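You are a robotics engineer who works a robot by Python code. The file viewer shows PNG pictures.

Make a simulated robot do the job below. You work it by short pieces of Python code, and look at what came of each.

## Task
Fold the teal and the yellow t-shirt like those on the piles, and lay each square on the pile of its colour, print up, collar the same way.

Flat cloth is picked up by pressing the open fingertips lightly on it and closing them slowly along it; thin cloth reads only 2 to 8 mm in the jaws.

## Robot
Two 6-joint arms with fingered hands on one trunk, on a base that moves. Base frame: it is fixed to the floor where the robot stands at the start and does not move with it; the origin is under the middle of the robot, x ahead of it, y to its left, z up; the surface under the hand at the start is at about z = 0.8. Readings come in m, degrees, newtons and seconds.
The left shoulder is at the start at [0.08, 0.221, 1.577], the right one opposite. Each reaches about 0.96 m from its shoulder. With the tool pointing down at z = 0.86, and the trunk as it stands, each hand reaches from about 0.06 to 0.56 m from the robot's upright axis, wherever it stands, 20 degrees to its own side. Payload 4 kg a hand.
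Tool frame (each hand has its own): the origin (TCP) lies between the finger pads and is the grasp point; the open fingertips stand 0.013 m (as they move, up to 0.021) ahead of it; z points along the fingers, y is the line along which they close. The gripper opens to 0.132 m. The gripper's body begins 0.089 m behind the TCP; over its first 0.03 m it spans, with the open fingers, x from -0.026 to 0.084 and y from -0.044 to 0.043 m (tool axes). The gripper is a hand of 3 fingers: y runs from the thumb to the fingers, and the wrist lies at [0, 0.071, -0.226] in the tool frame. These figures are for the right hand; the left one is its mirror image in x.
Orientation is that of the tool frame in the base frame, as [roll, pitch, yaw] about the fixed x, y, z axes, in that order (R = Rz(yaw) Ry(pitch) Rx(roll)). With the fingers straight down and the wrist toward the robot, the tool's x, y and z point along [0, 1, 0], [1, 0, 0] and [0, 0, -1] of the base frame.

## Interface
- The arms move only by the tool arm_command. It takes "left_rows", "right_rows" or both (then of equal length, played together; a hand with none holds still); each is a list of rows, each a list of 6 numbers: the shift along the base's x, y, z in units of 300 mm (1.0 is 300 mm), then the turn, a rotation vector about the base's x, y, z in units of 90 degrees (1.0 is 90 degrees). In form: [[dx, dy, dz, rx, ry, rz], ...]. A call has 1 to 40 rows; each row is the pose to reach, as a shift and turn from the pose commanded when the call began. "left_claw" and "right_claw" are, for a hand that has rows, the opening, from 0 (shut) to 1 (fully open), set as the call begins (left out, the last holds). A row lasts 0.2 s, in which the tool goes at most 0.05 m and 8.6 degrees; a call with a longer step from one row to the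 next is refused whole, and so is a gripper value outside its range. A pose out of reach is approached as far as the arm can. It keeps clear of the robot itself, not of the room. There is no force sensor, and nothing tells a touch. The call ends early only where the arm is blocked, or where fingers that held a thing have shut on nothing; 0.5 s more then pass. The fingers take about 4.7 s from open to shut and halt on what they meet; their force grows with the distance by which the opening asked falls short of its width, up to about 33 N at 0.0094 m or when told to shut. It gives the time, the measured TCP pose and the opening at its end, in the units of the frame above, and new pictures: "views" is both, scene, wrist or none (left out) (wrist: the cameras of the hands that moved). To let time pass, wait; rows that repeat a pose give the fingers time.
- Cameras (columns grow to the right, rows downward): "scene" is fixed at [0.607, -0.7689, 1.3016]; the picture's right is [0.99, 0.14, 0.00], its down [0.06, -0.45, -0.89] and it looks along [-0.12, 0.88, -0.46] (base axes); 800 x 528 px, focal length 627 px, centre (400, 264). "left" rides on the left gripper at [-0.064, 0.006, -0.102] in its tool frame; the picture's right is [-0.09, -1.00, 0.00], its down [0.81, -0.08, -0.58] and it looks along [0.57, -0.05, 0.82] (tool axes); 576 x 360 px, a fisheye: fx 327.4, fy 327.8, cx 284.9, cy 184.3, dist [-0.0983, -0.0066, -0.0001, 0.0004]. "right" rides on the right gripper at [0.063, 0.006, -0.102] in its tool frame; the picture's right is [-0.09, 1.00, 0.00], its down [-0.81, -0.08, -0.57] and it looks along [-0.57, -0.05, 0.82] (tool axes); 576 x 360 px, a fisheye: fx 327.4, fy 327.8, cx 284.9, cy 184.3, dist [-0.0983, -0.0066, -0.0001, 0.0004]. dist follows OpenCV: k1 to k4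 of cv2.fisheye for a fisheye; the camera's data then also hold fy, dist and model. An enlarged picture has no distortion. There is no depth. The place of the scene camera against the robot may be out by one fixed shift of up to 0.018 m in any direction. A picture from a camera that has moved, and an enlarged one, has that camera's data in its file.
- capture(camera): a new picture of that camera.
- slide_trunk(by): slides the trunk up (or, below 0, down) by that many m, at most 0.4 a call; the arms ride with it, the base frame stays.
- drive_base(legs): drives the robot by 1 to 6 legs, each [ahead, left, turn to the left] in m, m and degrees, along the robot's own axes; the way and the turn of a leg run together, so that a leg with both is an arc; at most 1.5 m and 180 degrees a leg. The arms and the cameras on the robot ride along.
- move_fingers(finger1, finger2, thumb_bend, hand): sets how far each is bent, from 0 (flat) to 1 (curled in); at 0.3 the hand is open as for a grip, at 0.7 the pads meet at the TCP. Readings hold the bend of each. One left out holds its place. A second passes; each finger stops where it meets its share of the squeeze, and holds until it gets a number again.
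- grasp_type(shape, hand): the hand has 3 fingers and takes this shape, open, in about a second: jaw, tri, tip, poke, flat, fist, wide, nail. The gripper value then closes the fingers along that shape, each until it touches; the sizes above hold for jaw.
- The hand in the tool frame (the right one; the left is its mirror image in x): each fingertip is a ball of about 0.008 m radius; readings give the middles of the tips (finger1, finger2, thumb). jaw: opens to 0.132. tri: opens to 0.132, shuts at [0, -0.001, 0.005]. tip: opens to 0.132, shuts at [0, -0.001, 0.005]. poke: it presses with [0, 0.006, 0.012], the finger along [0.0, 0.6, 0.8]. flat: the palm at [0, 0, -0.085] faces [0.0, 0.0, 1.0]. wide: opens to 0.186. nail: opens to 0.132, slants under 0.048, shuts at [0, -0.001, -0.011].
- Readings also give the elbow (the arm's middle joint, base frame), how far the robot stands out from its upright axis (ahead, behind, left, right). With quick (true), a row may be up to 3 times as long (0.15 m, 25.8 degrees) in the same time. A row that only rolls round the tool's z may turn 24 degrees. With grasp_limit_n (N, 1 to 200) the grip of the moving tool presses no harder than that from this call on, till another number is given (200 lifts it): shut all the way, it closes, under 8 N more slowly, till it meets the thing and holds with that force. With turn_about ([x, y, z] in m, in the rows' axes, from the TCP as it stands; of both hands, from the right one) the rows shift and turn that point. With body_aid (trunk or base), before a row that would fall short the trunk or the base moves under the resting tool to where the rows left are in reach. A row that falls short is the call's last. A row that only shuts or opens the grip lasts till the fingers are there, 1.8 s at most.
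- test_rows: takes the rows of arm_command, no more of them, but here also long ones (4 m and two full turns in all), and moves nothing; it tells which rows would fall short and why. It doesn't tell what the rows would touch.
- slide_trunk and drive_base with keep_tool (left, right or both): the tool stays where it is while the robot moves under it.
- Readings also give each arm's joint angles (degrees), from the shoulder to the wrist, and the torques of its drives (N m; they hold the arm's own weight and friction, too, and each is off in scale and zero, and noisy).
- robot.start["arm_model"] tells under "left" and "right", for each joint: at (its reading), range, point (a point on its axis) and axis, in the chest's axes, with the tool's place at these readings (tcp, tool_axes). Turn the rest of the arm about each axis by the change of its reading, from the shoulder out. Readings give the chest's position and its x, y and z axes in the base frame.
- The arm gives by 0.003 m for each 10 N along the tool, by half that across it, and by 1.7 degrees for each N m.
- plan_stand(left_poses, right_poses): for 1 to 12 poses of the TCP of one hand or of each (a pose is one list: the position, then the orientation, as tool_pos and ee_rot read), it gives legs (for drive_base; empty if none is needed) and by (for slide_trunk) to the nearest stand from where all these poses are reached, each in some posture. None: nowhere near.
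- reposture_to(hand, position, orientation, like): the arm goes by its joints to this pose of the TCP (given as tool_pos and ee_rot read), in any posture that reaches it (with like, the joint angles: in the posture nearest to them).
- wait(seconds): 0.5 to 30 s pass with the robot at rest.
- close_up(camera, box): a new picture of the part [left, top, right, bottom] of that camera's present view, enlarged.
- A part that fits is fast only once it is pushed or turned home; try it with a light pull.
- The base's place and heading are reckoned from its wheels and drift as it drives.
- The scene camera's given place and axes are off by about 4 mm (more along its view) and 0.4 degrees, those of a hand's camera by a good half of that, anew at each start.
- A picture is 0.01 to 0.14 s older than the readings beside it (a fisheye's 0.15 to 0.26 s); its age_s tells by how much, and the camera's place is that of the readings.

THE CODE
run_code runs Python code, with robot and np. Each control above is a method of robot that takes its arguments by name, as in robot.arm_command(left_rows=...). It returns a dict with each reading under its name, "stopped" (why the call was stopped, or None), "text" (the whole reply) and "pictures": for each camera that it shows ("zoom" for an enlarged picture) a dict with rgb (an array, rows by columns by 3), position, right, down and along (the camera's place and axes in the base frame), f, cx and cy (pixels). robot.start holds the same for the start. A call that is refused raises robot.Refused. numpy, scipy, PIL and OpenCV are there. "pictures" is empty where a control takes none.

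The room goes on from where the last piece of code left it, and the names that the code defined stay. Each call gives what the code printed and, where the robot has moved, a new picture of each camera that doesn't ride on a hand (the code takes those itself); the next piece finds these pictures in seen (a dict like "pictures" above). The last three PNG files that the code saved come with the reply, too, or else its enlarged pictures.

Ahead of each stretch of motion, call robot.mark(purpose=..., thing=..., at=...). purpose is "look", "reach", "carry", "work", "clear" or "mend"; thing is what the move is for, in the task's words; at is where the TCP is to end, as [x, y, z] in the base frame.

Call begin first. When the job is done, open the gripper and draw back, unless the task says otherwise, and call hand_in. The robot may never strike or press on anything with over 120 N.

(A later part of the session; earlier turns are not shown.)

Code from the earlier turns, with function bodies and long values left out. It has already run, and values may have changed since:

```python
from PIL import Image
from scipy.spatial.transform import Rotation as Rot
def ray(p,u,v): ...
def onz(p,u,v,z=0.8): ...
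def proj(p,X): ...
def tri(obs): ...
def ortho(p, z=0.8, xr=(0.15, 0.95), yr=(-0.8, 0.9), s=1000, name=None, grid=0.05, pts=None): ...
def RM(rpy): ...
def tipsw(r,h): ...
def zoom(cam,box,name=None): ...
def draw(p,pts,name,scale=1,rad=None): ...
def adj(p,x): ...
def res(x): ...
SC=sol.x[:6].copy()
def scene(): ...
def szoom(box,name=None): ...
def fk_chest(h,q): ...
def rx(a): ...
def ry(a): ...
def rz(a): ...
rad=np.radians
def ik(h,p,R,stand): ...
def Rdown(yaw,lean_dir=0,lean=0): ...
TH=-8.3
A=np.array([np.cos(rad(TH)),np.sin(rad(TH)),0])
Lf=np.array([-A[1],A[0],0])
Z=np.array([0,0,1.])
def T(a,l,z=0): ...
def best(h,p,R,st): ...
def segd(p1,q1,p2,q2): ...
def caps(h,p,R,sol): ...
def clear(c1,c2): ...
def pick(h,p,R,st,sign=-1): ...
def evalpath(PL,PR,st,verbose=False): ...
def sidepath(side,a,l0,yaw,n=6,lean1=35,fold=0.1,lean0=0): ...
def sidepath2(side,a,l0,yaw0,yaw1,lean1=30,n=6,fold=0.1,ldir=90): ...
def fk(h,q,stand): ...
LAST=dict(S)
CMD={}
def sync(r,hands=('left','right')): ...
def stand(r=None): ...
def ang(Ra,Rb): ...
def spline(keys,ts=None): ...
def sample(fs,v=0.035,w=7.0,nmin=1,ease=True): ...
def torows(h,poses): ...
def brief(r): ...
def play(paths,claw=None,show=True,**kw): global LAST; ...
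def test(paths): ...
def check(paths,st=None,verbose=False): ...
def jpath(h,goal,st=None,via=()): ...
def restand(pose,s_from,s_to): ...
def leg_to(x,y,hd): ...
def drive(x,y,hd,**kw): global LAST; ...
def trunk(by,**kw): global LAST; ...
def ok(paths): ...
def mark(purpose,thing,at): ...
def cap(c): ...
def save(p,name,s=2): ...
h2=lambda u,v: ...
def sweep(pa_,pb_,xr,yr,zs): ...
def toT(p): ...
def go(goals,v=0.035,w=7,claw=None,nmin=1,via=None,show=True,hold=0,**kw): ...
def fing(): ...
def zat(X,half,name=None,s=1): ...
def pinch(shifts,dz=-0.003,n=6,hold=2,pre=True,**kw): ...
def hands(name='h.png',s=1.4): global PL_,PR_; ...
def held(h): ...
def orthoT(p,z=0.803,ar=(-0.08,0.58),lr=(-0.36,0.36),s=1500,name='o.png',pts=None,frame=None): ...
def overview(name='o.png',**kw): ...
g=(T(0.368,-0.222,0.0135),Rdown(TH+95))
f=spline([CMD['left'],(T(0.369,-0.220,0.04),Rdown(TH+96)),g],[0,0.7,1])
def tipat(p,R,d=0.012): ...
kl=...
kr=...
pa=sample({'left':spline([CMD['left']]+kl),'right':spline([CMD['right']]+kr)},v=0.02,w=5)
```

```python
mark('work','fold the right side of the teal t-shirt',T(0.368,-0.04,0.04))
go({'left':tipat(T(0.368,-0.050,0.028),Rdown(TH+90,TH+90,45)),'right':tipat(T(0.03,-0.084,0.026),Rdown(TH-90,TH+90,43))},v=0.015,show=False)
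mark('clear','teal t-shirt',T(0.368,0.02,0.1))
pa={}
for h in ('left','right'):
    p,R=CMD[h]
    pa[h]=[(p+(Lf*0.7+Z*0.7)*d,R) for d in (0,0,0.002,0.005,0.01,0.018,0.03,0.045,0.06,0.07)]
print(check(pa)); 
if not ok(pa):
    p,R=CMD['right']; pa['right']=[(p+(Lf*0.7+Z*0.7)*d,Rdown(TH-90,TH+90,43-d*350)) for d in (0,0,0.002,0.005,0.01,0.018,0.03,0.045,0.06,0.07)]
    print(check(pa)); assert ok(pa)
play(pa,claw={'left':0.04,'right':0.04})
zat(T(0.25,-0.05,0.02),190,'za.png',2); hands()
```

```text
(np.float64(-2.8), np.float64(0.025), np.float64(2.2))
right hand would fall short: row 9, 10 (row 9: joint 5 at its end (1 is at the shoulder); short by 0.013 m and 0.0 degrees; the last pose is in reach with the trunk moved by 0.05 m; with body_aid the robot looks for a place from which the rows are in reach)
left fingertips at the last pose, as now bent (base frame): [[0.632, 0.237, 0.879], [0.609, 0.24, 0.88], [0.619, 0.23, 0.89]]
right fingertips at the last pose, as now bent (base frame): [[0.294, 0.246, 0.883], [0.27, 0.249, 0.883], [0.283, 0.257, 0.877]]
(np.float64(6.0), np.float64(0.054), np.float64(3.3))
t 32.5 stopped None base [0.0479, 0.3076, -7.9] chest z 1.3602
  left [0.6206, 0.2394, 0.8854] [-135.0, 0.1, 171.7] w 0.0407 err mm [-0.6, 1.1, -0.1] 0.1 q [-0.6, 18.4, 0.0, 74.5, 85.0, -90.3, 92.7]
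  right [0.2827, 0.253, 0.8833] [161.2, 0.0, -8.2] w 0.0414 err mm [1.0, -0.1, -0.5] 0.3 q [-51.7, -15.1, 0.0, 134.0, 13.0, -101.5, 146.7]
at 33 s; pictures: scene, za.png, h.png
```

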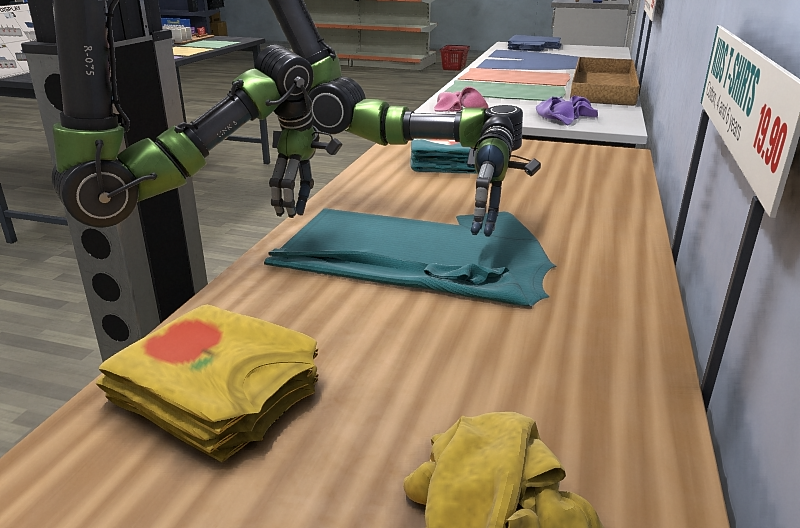

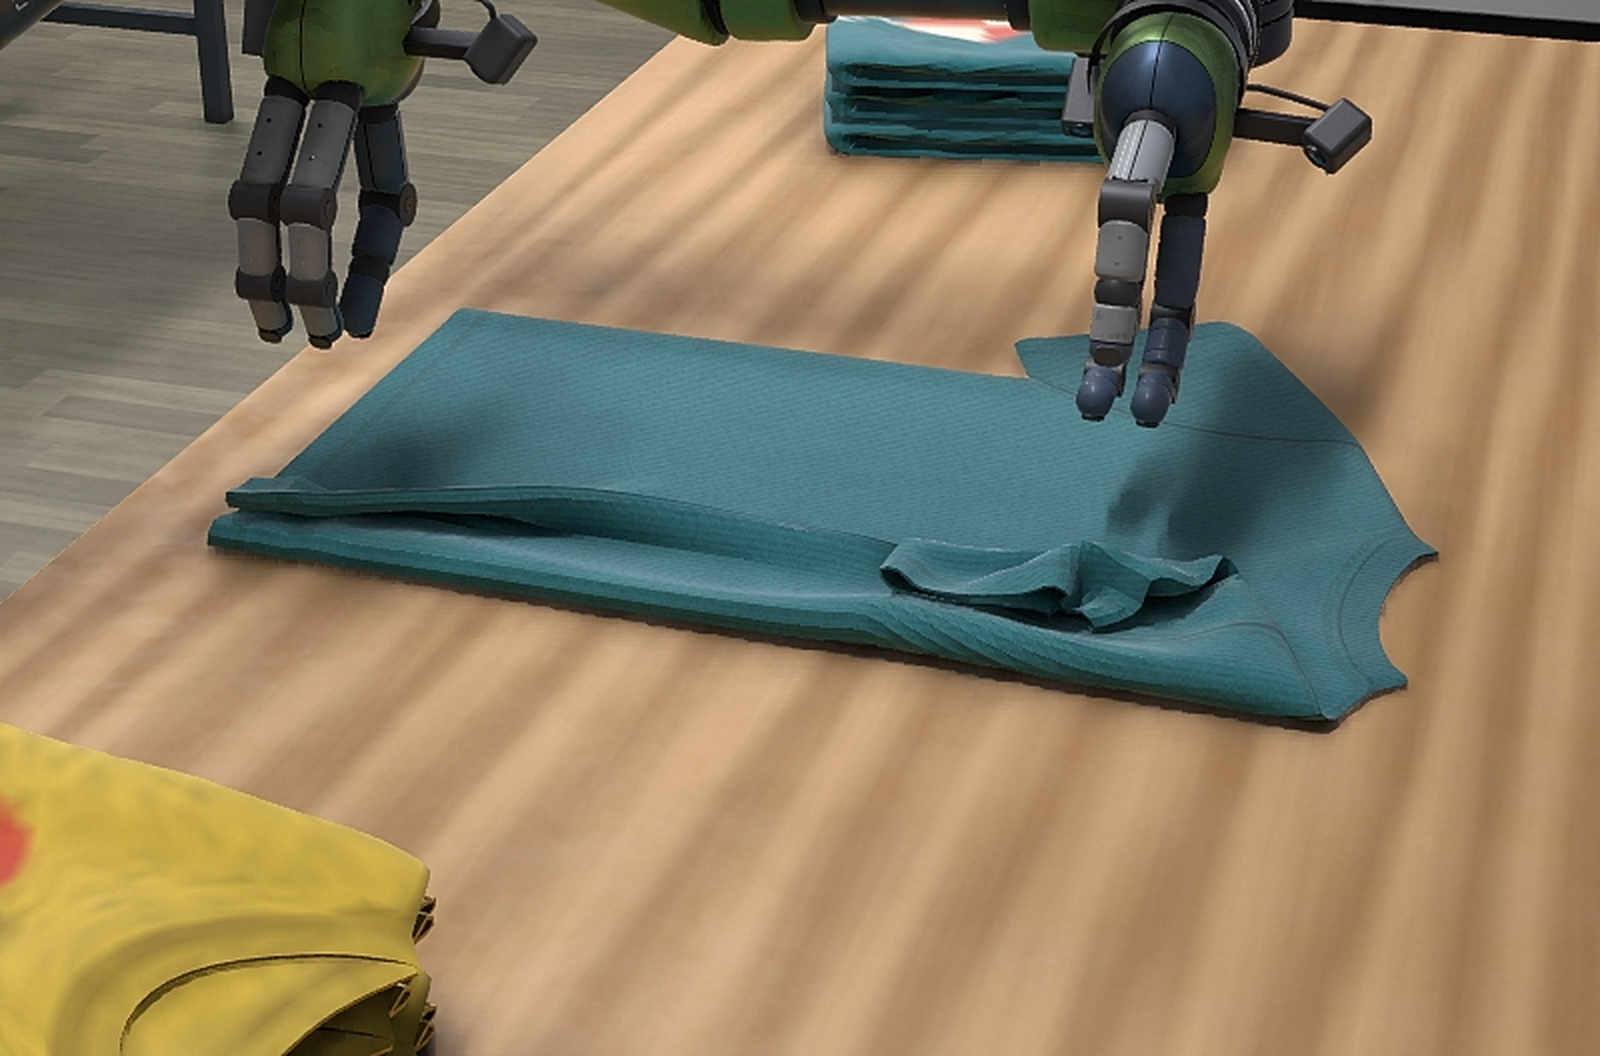

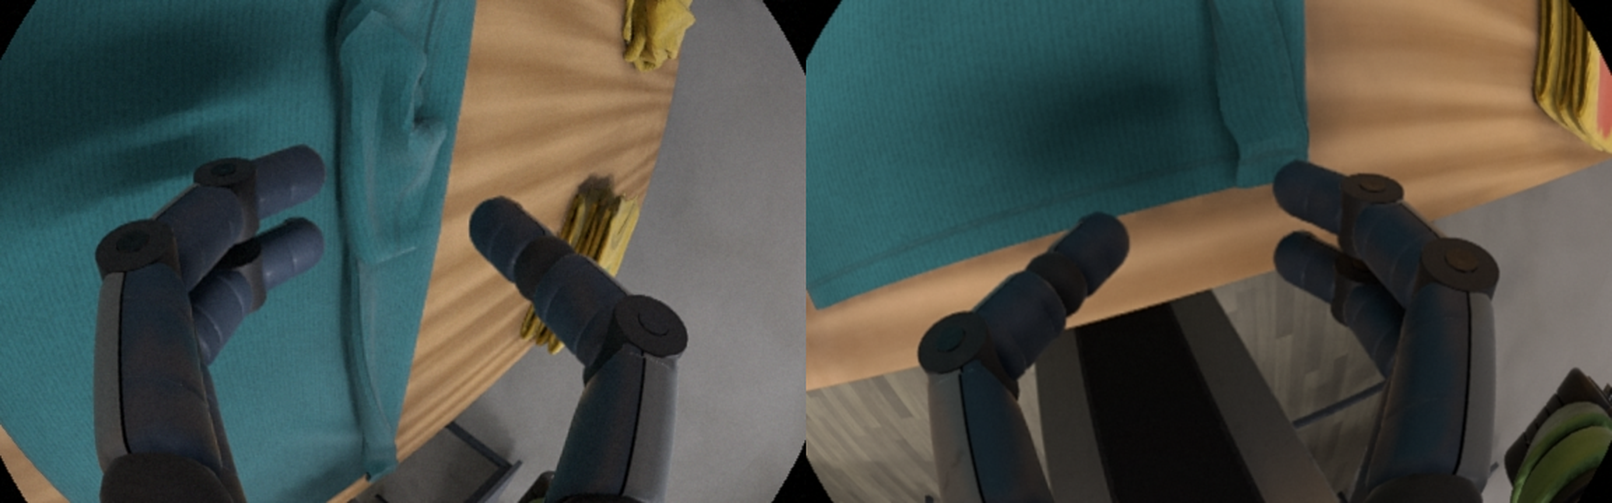

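```python
a=orthoT(PL_,z=0.815,ar=(-0.05,0.5),lr=(-0.16,0.05),s=2000,name=None)
b=orthoT(PR_,z=0.815,ar=(-0.05,0.5),lr=(-0.16,0.05),s=2000,name=None)
zz=szoom([240,220,570,330]); c=orthoT(zz,z=0.815,ar=(-0.05,0.5),lr=(-0.16,0.05),s=2000,name=None)
Image.fromarray(np.hstack([np.array(a),np.array(b),np.array(c)])).save('o.png')
zh=zat(T(0.07,-0.09,0.015),70,'za.png',1.5); zs_=zat(T(0.35,-0.07,0.02),70,'zb.png',1.5)
```

```text
at 33 s; pictures: o.png, za.png, zb.png
```

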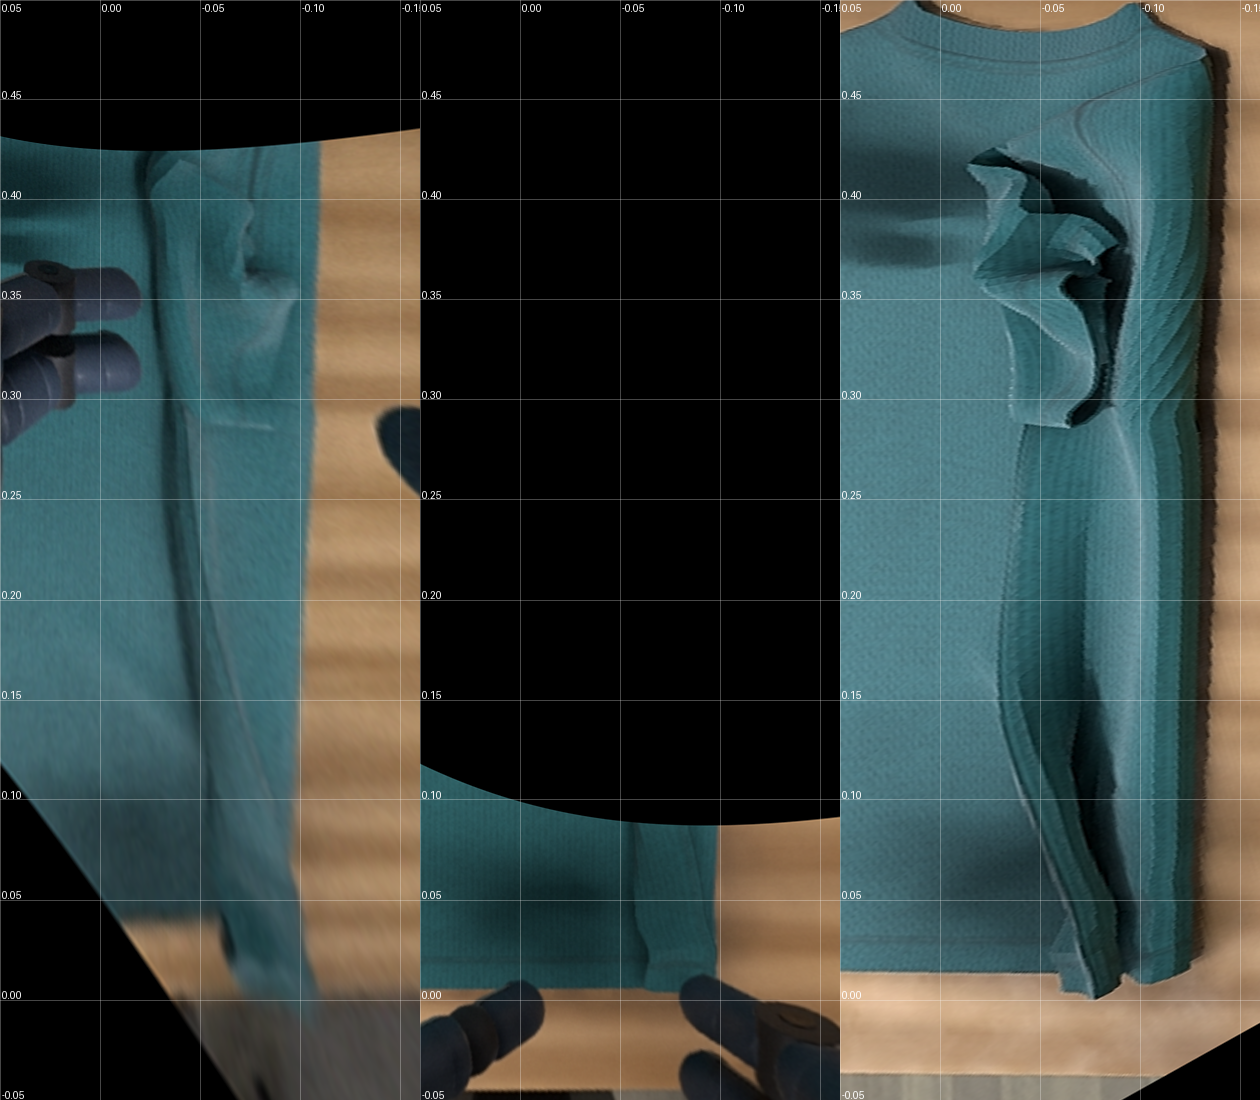

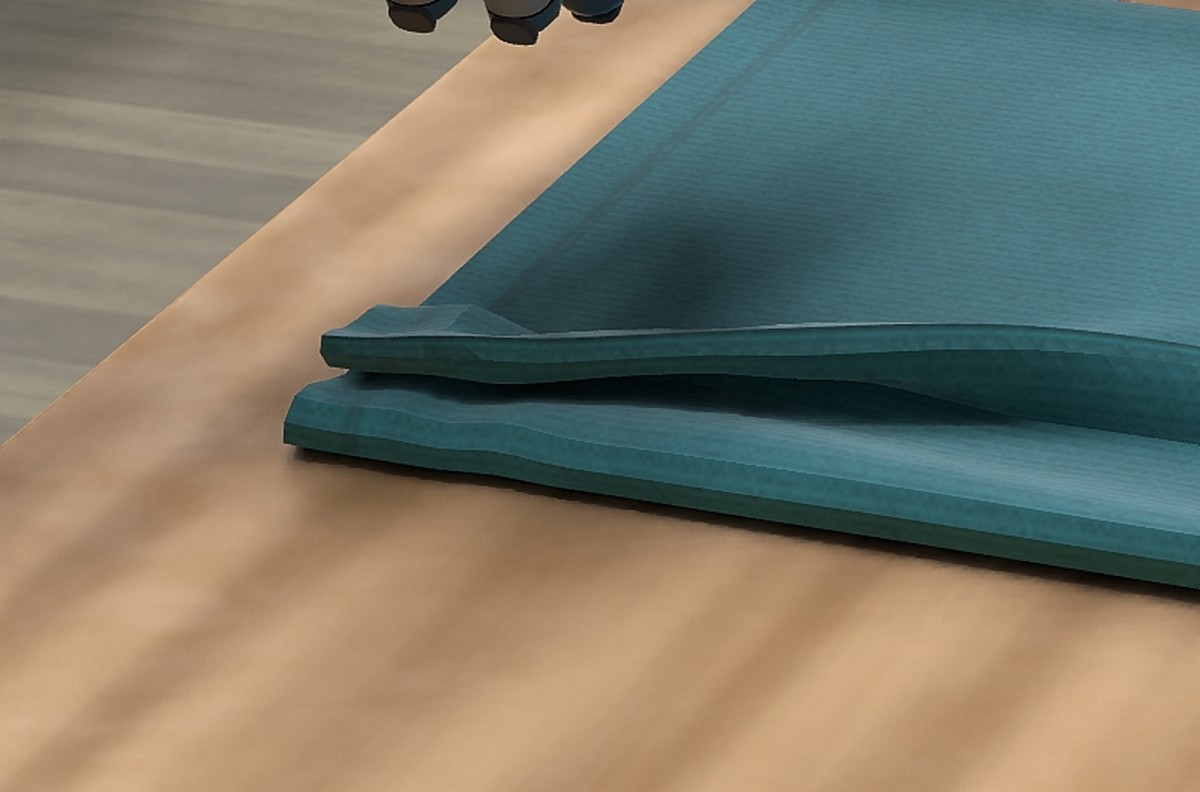

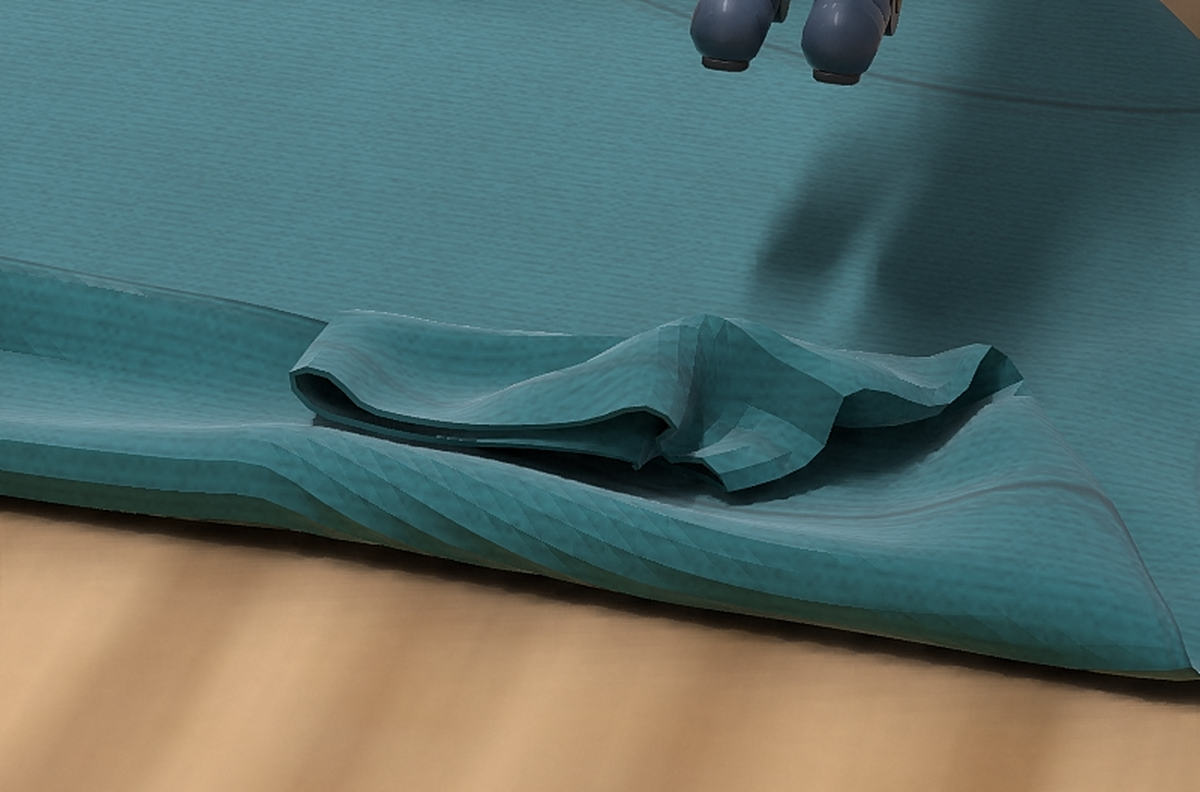

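```python
def jawat(h,which,p,R):
    f=np.array(LAST[h+'_fingertips']); o=f[2] if which=='thumb' else (f[0]+f[1])/2
    return (np.array(p)-R@o,R)
RL=Rdown(TH+90,TH-90,22); RR=Rdown(TH-90,TH-90,20)
mark('mend','doubled edge of the teal t-shirt flap',T(0.35,0.08,0.04))
kl=[jawat('left','thumb',T(0.355,-0.085,0.075),Rdown(TH+90,TH-90,5)),jawat('left','thumb',T(0.35,-0.118,0.042),RL),jawat('left','thumb',T(0.35,-0.108,0.022),RL)]
kr=[jawat('right','f',T(0.07,-0.10,0.07),Rdown(TH-90,TH-90,8)),jawat('right','f',T(0.10,-0.118,0.04),RR),jawat('right','f',T(0.10,-0.105,0.0205),RR)]
pa=sample({'left':spline([CMD['left']]+kl,[0,0.55,0.85,1]),'right':spline([CMD['right']]+kr,[0,0.55,0.85,1])},v=0.025,w=7)
kl2=[kl[-1]]+[jawat('left','thumb',T(0.35,l,z),RL) for l,z in ((-0.085,0.019),(-0.06,0.021),(-0.035,0.027))]
kr2=[kr[-1]]+[jawat('right','f',T(a,l,z),RR) for a,l,z in ((0.09,-0.088,0.020),(0.075,-0.072,0.021),(0.055,-0.058,0.023))]
pb=sample({'left':spline(kl2),'right':spline(kr2)},v=0.012)
for h in pa: pa[h]+=pb[h]
print(len(pa['left']),check(pa)); assert ok(pa); play(pa)
zat(T(0.22,-0.05,0.02),170,'za.png',2); hands()
```

```text
20 (np.float64(8.2), np.float64(0.081), np.float64(7.6))
t 37.8 stopped None base [0.0479, 0.3076, -7.9] chest z 1.3602
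  left [0.601, 0.2249, 0.8417] [158.0, 0.1, 171.8] w 0.0407 err mm [-0.3, 0.8, -0.1] 0.1 q [-27.6, 25.8, 0.0, 77.0, 16.0, -94.1, 119.4]
  right [0.3071, 0.2445, 0.8374] [-160.0, 0.0, -8.2] w 0.0414 err mm [0.9, 0.5, -0.4] 0.1 q [-14.5, -30.0, 0.0, 127.9, 57.7, -81.1, 104.5]
at 38 s; pictures: scene, za.png, h.png
```

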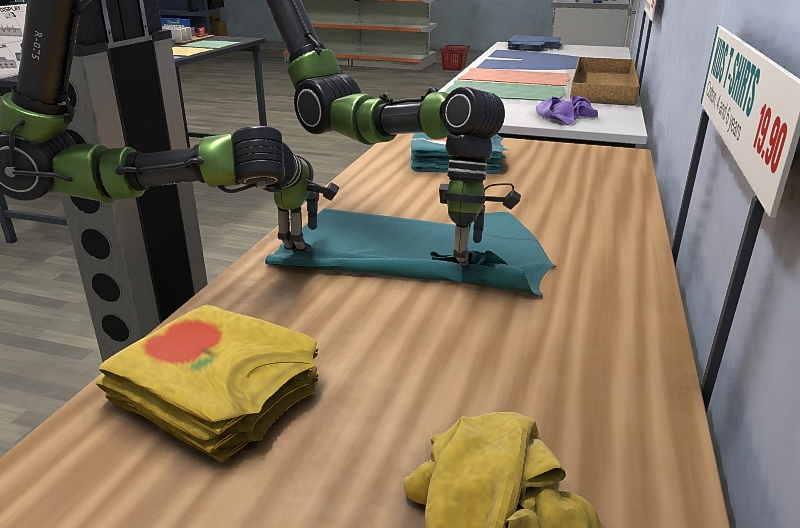

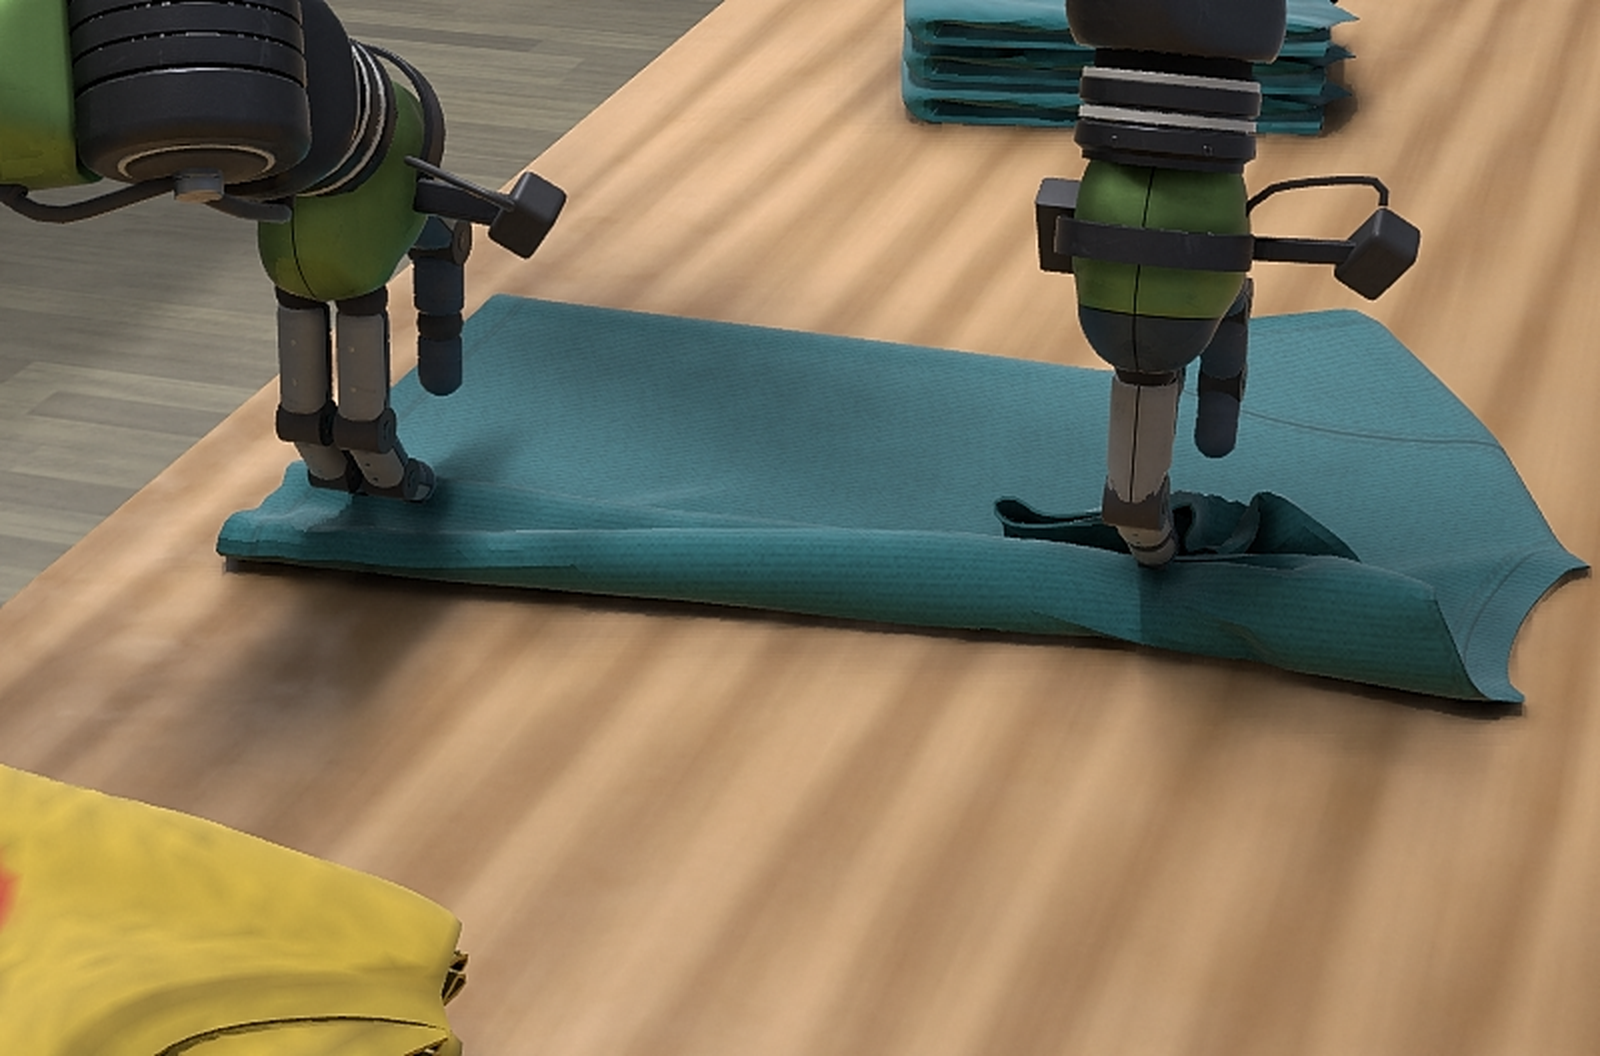

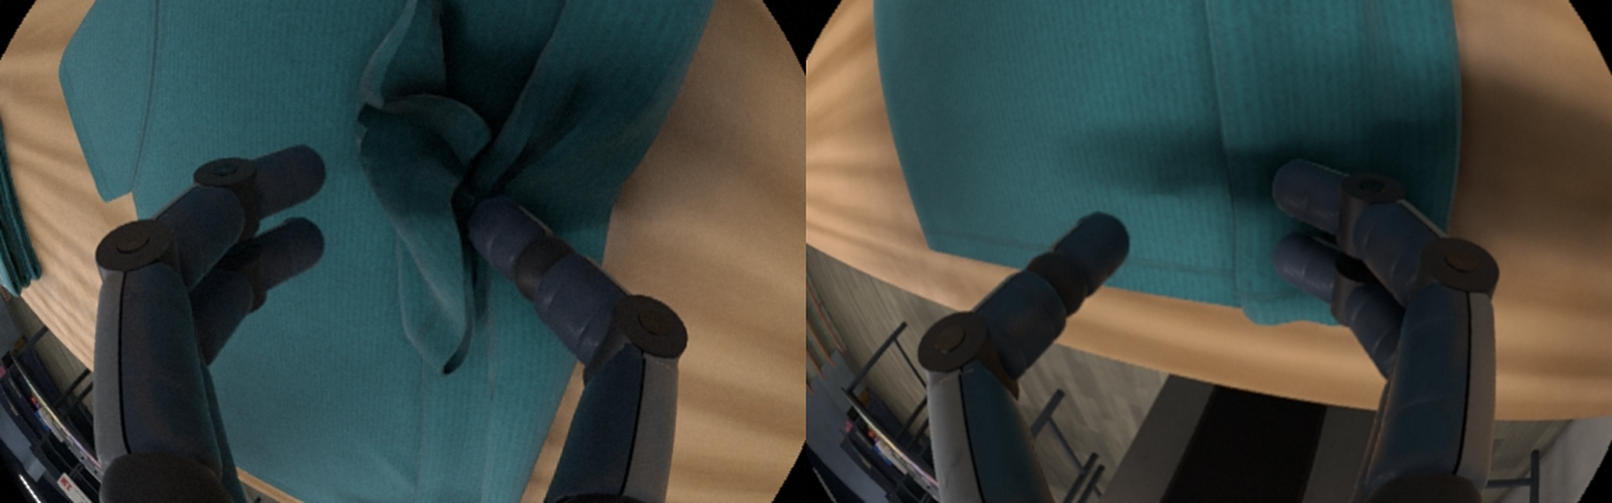

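```python
overview(z=0.803,pts=tipsw(LAST,'left'));
zl=zoom('left',[150,0,450,300]); save(zl,'zl.png',1.6)
zs_=zat(T(0.37,-0.04,0.02),70,'zb.png',1.5)
print([toT(p) for p in tipsw(LAST,'left')])
```

```text
[array([0.3617, 0.0188, 0.0474]), array([0.3378, 0.0188, 0.0476]), array([ 0.3497, -0.0343,  0.0269])]
at 38 s; pictures: o.png, zl.png, zb.png
```

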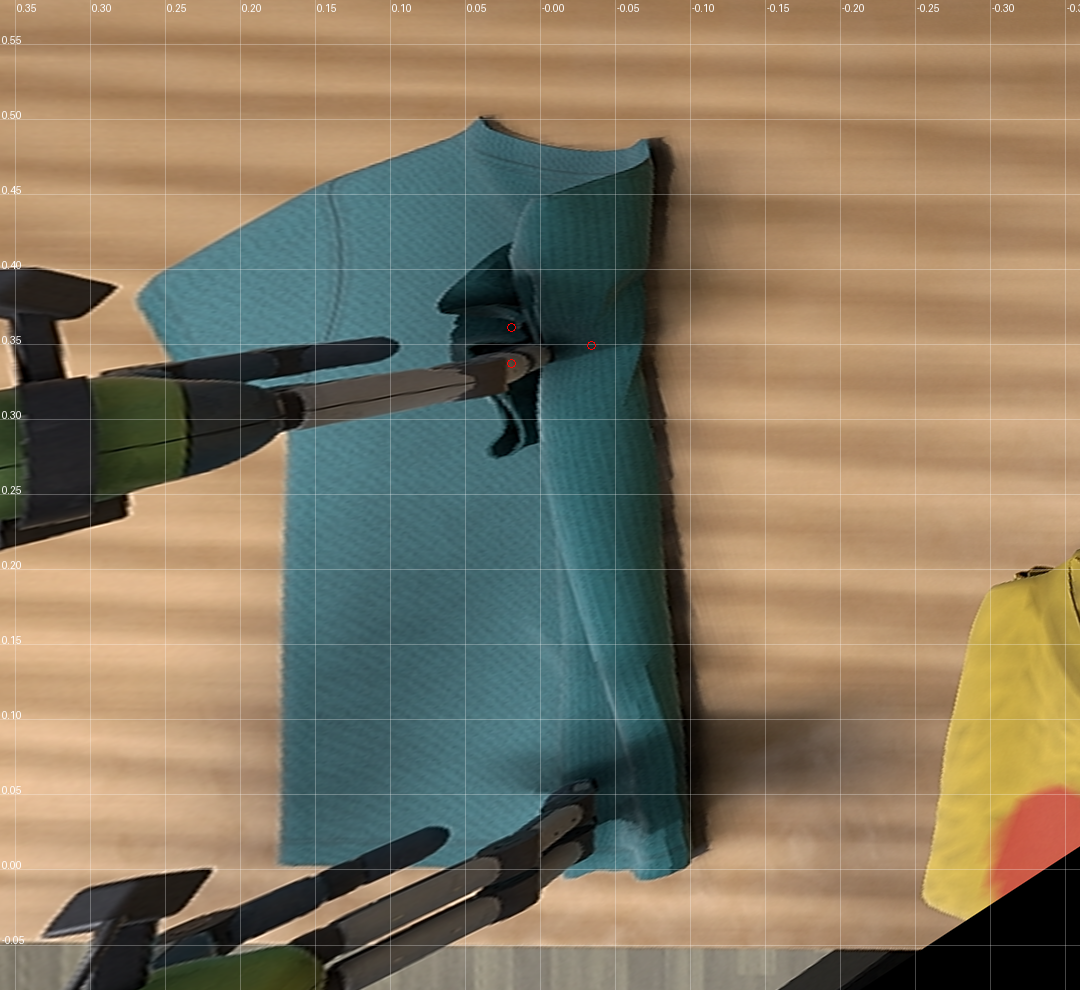

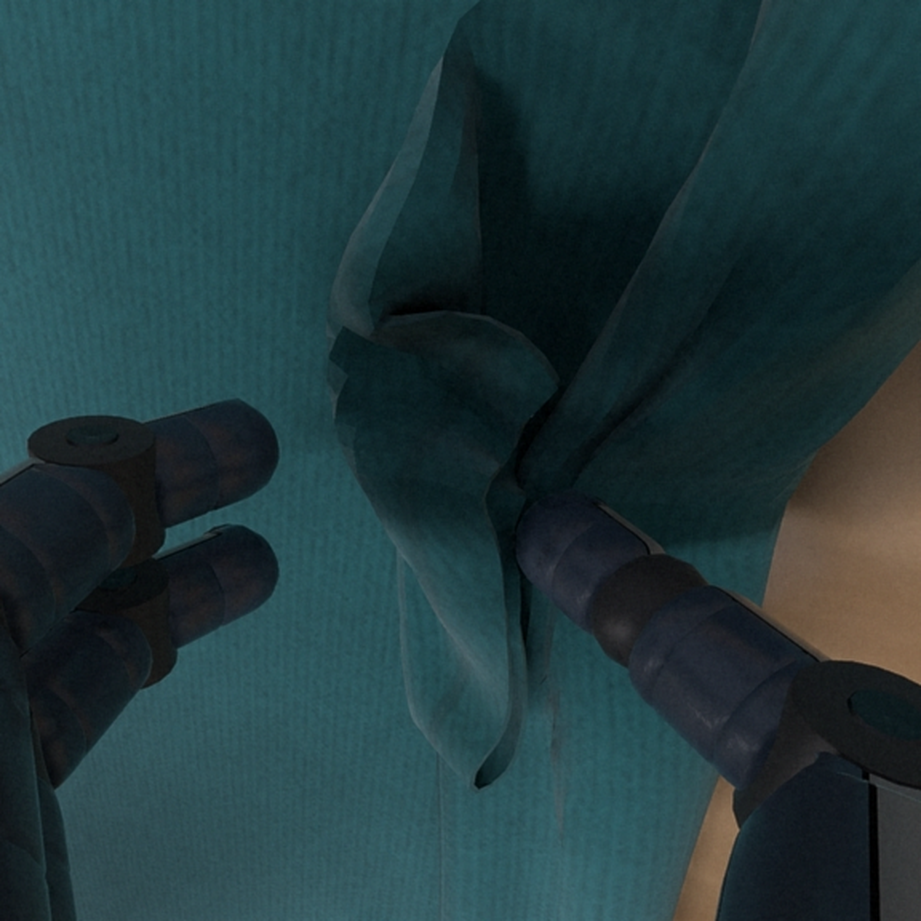

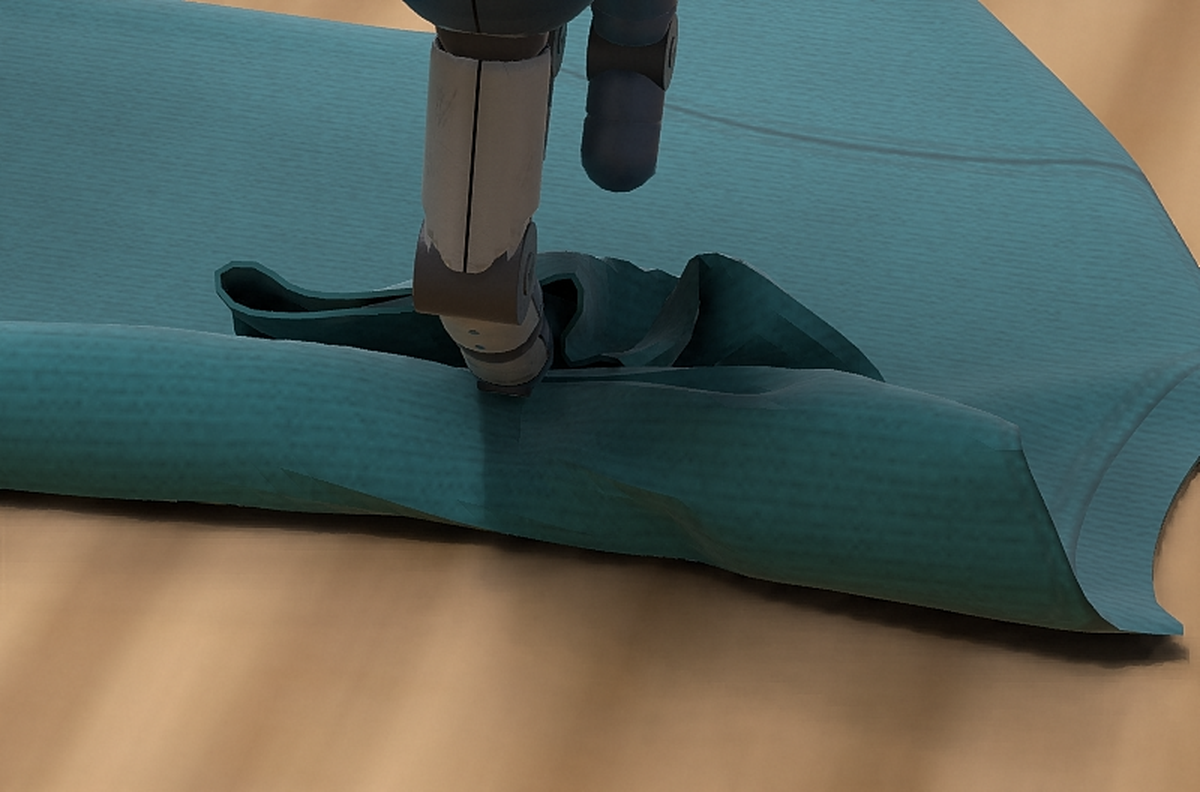

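```python
mark('mend','right fold of the teal t-shirt',T(0.35,-0.08,0.035))
k=[CMD['left']]+[jawat('left','thumb',T(0.35,l,z),RL) for l,z in ((-0.045,0.022),(-0.075,0.019),(-0.104,0.019))]
pa=sample({'left':spline(k,[0,0.2,0.6,1])},v=0.012); assert ok(pa); play(pa)
overview(z=0.803);
zl=zoom('left',[100,0,400,300]); save(zl,'zl.png',1.6)
zs_=zat(T(0.37,-0.06,0.02),70,'zb.png',1.5)
```

```text
t 39.6 stopped None base [0.0479, 0.3076, -7.9] chest z 1.3602
  left [0.5908, 0.1563, 0.8341] [157.9, 0.1, 171.9] w 0.0407 err mm [-0.5, 0.5, 0.3] 0.2 q [-33.8, 31.8, 0.0, 66.0, 14.9, -87.7, 124.0]
  right [0.3072, 0.2443, 0.8375] [-160.0, 0.0, -8.2] w 0.0414 err mm [1.0, 0.3, -0.3] 0.1 q [-14.6, -30.0, 0.0, 127.9, 57.7, -81.1, 104.5]
at 40 s; pictures: scene, o.png, zl.png, zb.png
```

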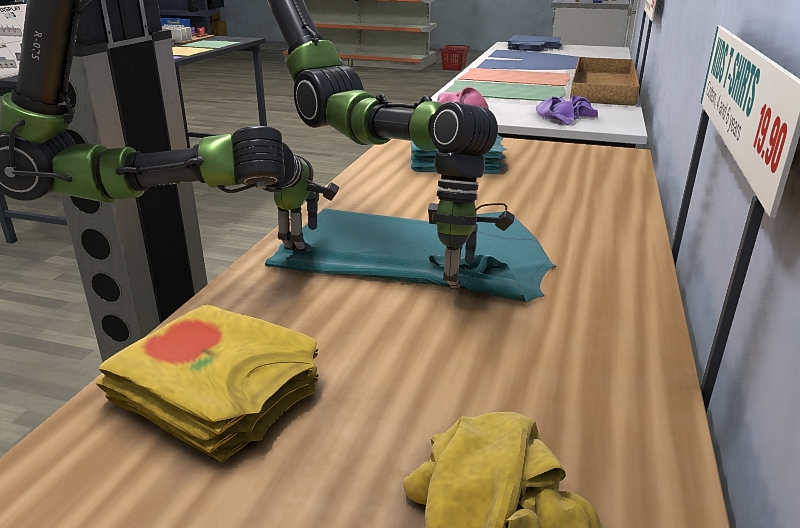

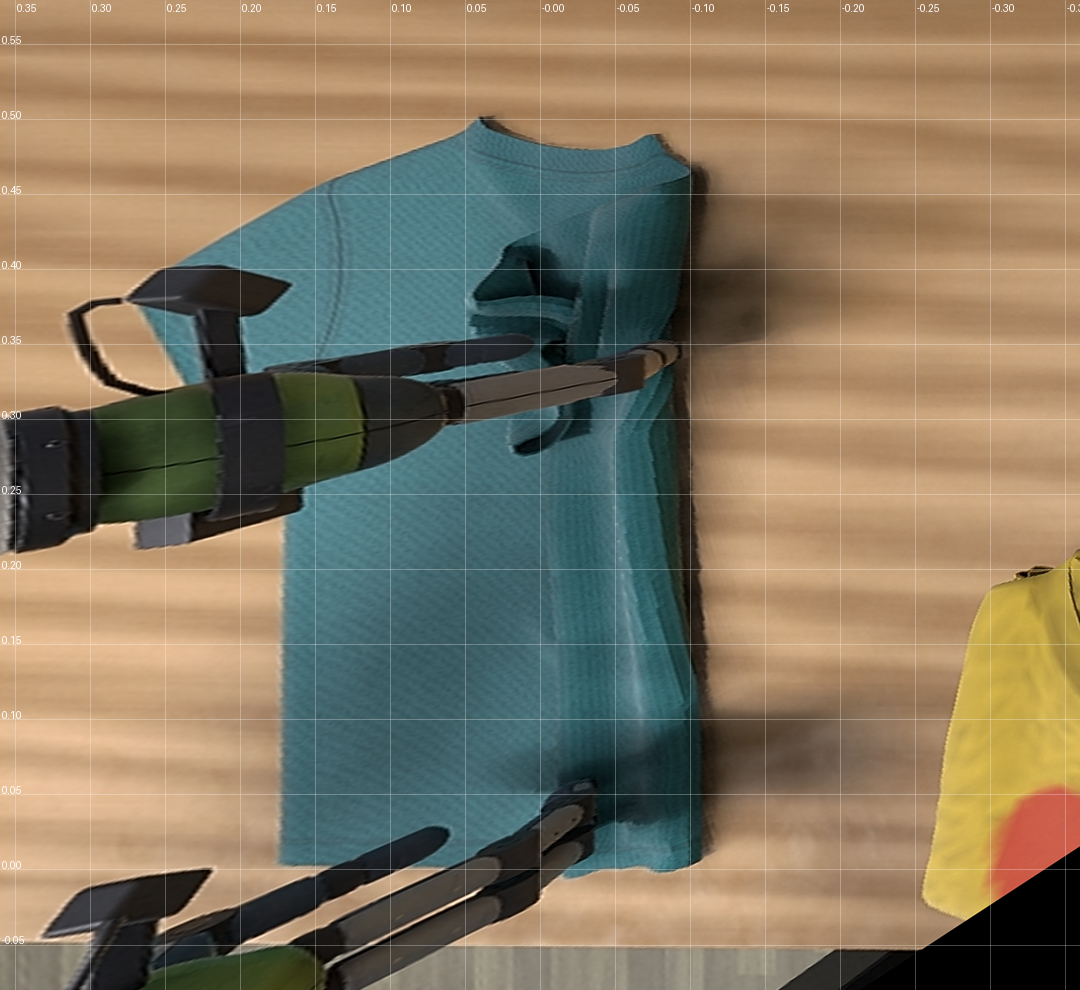

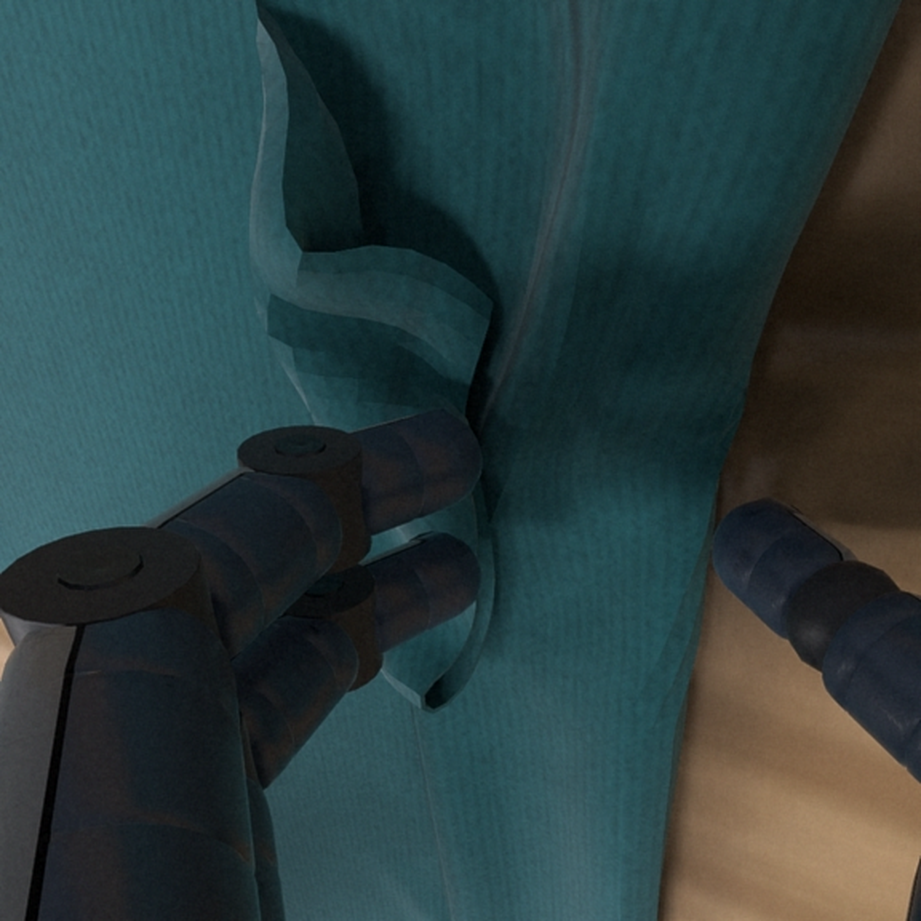

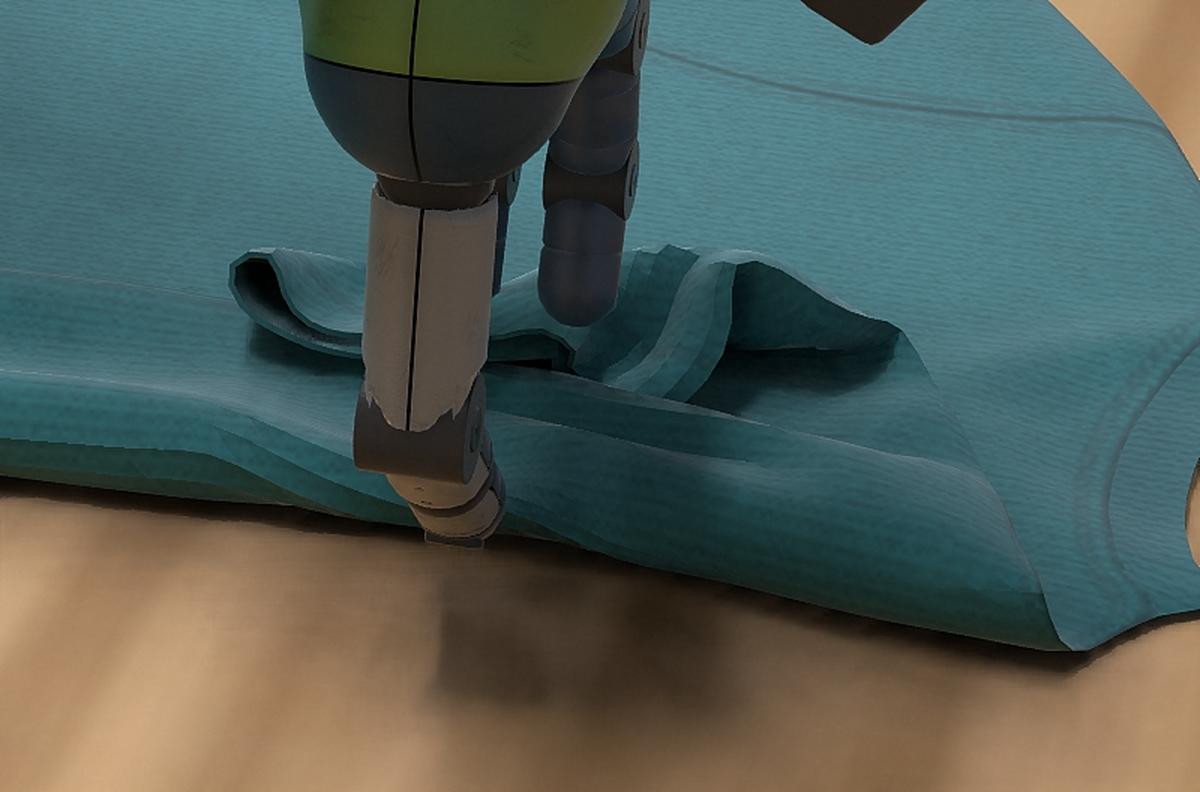

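```python
for nm,a,b in [('low corner',(430,706),(243,256)),('tip',(492,303),(688,400)),('kink',(302,252),(738,263)),('base',(258,8),(900,328)),('kink2',(268,296),(668,247))]:
    X,e=tri([(zl,a[0]/1.6,a[1]/1.6),(zs_,b[0]/1.5,b[1]/1.5)]); print(nm,toT(X),e)
orthoT(cap('left'),z=0.82,ar=(0.24,0.44),lr=(-0.13,0.05),s=4000,name='ol.png');
```

```text
low corner [ 0.2913 -0.0376  0.0283] [0.0014 0.0014]
tip [ 0.3827 -0.0473  0.0161] [0.0011 0.0011]
kink [ 0.3888 -0.0257  0.0365] [0. 0.]
base [ 0.4191 -0.0046  0.016 ] [0.0007 0.0007]
kink2 [ 0.3751 -0.0087  0.0284] [0.0031 0.0031]
at 40 s; pictures: ol.png
```

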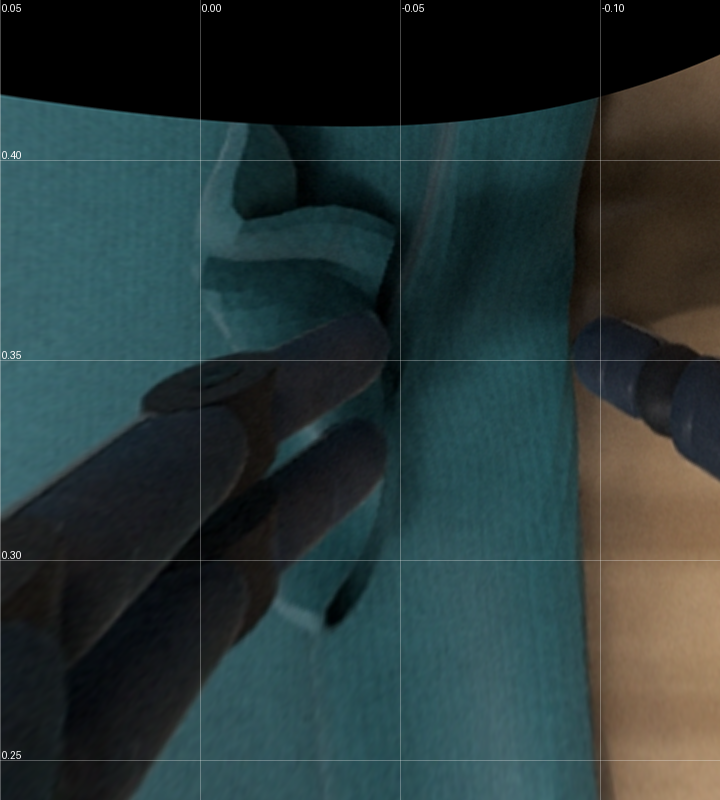

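```python
for yaw in (0,20,40,140,160,180):
    for lb in (0,15):
        out=[]
        for l,z,ll in ((-0.037,0.03,0),(-0.13,0.15,0),(0.05,0.03,35)):
            R=Rot.from_rotvec(-A*rad(ll)).as_matrix()@Rdown(TH+yaw,TH+180,lb)
            s=pick('left',T(0.383,l,z),R,stand()); out.append(None if s is None else (s[0].round().astype(int).tolist(),round(s[1])))
        print(yaw,lb,out)
```

```text
0 0 [([-24, 47, 37, 17, -120, 27], -5), ([-31, 56, 38, 25, -128, 40], -13), ([-4, 35, 52, 36, -125, 1], -10)]
0 15 [([-26, 33, 63, 12, -119, 29], -4), ([-34, 44, 64, 17, -128, 42], -13), ([-4, 22, 73, 38, -118, 6], -3)]
20 0 [([-22, 43, 44, 28, -116, 47], -1), ([-29, 52, 47, 35, -123, 62], -8), ([-2, 34, 50, 49, -122, 21], -7)]
20 15 [([-24, 30, 68, 23, -113, 48], 2), ([-32, 41, 69, 27, -120, 62], -5), ([-2, 22, 72, 50, -114, 24], 1)]
40 0 [([-20, 38, 53, 36, -109, 67], 6), ([-28, 47, 57, 41, -114, 82], 1), ([0, 32, 52, 61, -117, 41], -2)]
40 15 [([-23, 27, 73, 30, -104, 65], 11), ([-31, 37, 75, 32, -111, 79], 4), ([0, 20, 72, 61, -108, 42], 7)]
140 0 [([-25, 19, 83, 11, -64, 163], 9), ([-34, 31, 86, 5, -76, 174], -2), ([0, 12, 82, 62, -62, 136], 36)]
140 15 [([-28, 11, 91, 5, -50, 162], 10), ([-37, 23, 95, -4, -65, 173], -1), ([-2, 3, 90, 66, -47, 128], 44)]
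160 0 [([-27, 19, 83, -5, -62, -172], 0), ([-36, 31, 85, -10, -77, -166], 6), ([-2, 10, 87, 46, -56, 162], 10)]
160 15 [([-31, 11, 91, -16, -49, -167], 5), ([-40, 23, 94, -21, -66, -163], 9), ([-5, 1, 94, 47, -38, 159], 13)]
180 0 [([-30, 20, 82, -20, -67, -148], 24), ([-38, 33, 82, -24, -82, -146], 26), ([-5, 9, 90, 28, -55, -169], 3)]
180 15 [([-34, 12, 88, -33, -55, -139], 33), ([-42, 25, 91, -35, -72, -141], 31), ([-8, 1, 96, 21, -38, -163], 9)]
at 40 s; pictures: none, as the robot has not moved
```

```python
g=(T(0.384,-0.036,0.0285),Rdown(TH+138))
mark('mend','right sleeve of the teal t-shirt',g[0])
k=[CMD['left'],(T(0.352,-0.085,0.065),Rdown(TH+100,TH-90,16)),(T(0.38,-0.042,0.066),Rdown(TH+133,TH-90,2)),g]
pa=sample({'left':spline(k,[0,0.3,0.75,1])},v=0.02,w=7); print(check(pa)); assert ok(pa); play(pa,claw={'left':0.03})
zat(T(0.37,-0.05,0.02),60,'za.png',1.2)
pinch({'left':np.zeros(3)},dz=0,n=6,hold=1); print(held('left'))
zat(T(0.37,-0.05,0.02),60,'zb.png',1.2); save(cap('left'),'l.png',1.6)
```

```text
(np.float64(11.9), 1, np.float64(5.4))
t 42.2 stopped None base [0.0479, 0.3076, -7.9] chest z 1.3602
  left [0.6303, 0.1934, 0.8288] [179.8, 0.0, -140.4] w 0.0289 err mm [-0.4, 0.5, 0.3] 0.2 q [-24.6, 20.1, 0.0, 82.0, 12.7, -64.2, 160.3]
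  right [0.3071, 0.2441, 0.8372] [-160.0, 0.0, -8.2] w 0.0414 err mm [0.9, 0.1, -0.6] 0.1 q [-14.4, -30.0, 0.0, 127.8, 57.8, -81.2, 104.3]
t 44.5 stopped None base [0.0479, 0.3076, -7.9] chest z 1.3602
  left [0.6302, 0.1934, 0.8287] [179.8, 0.1, -140.4] w 0.0 err mm [-0.5, 0.5, 0.2] 0.2 q [-24.6, 20.0, 0.0, 82.0, 12.7, -64.2, 160.2]
  right [0.307, 0.2441, 0.8371] [-160.0, 0.0, -8.2] w 0.0414 err mm [0.8, 0.1, -0.7] 0.1 q [-14.4, -30.0, 0.0, 127.8, 57.8, -81.2, 104.3]
-0.0187
at 45 s; pictures: scene, za.png, zb.png, l.png
```

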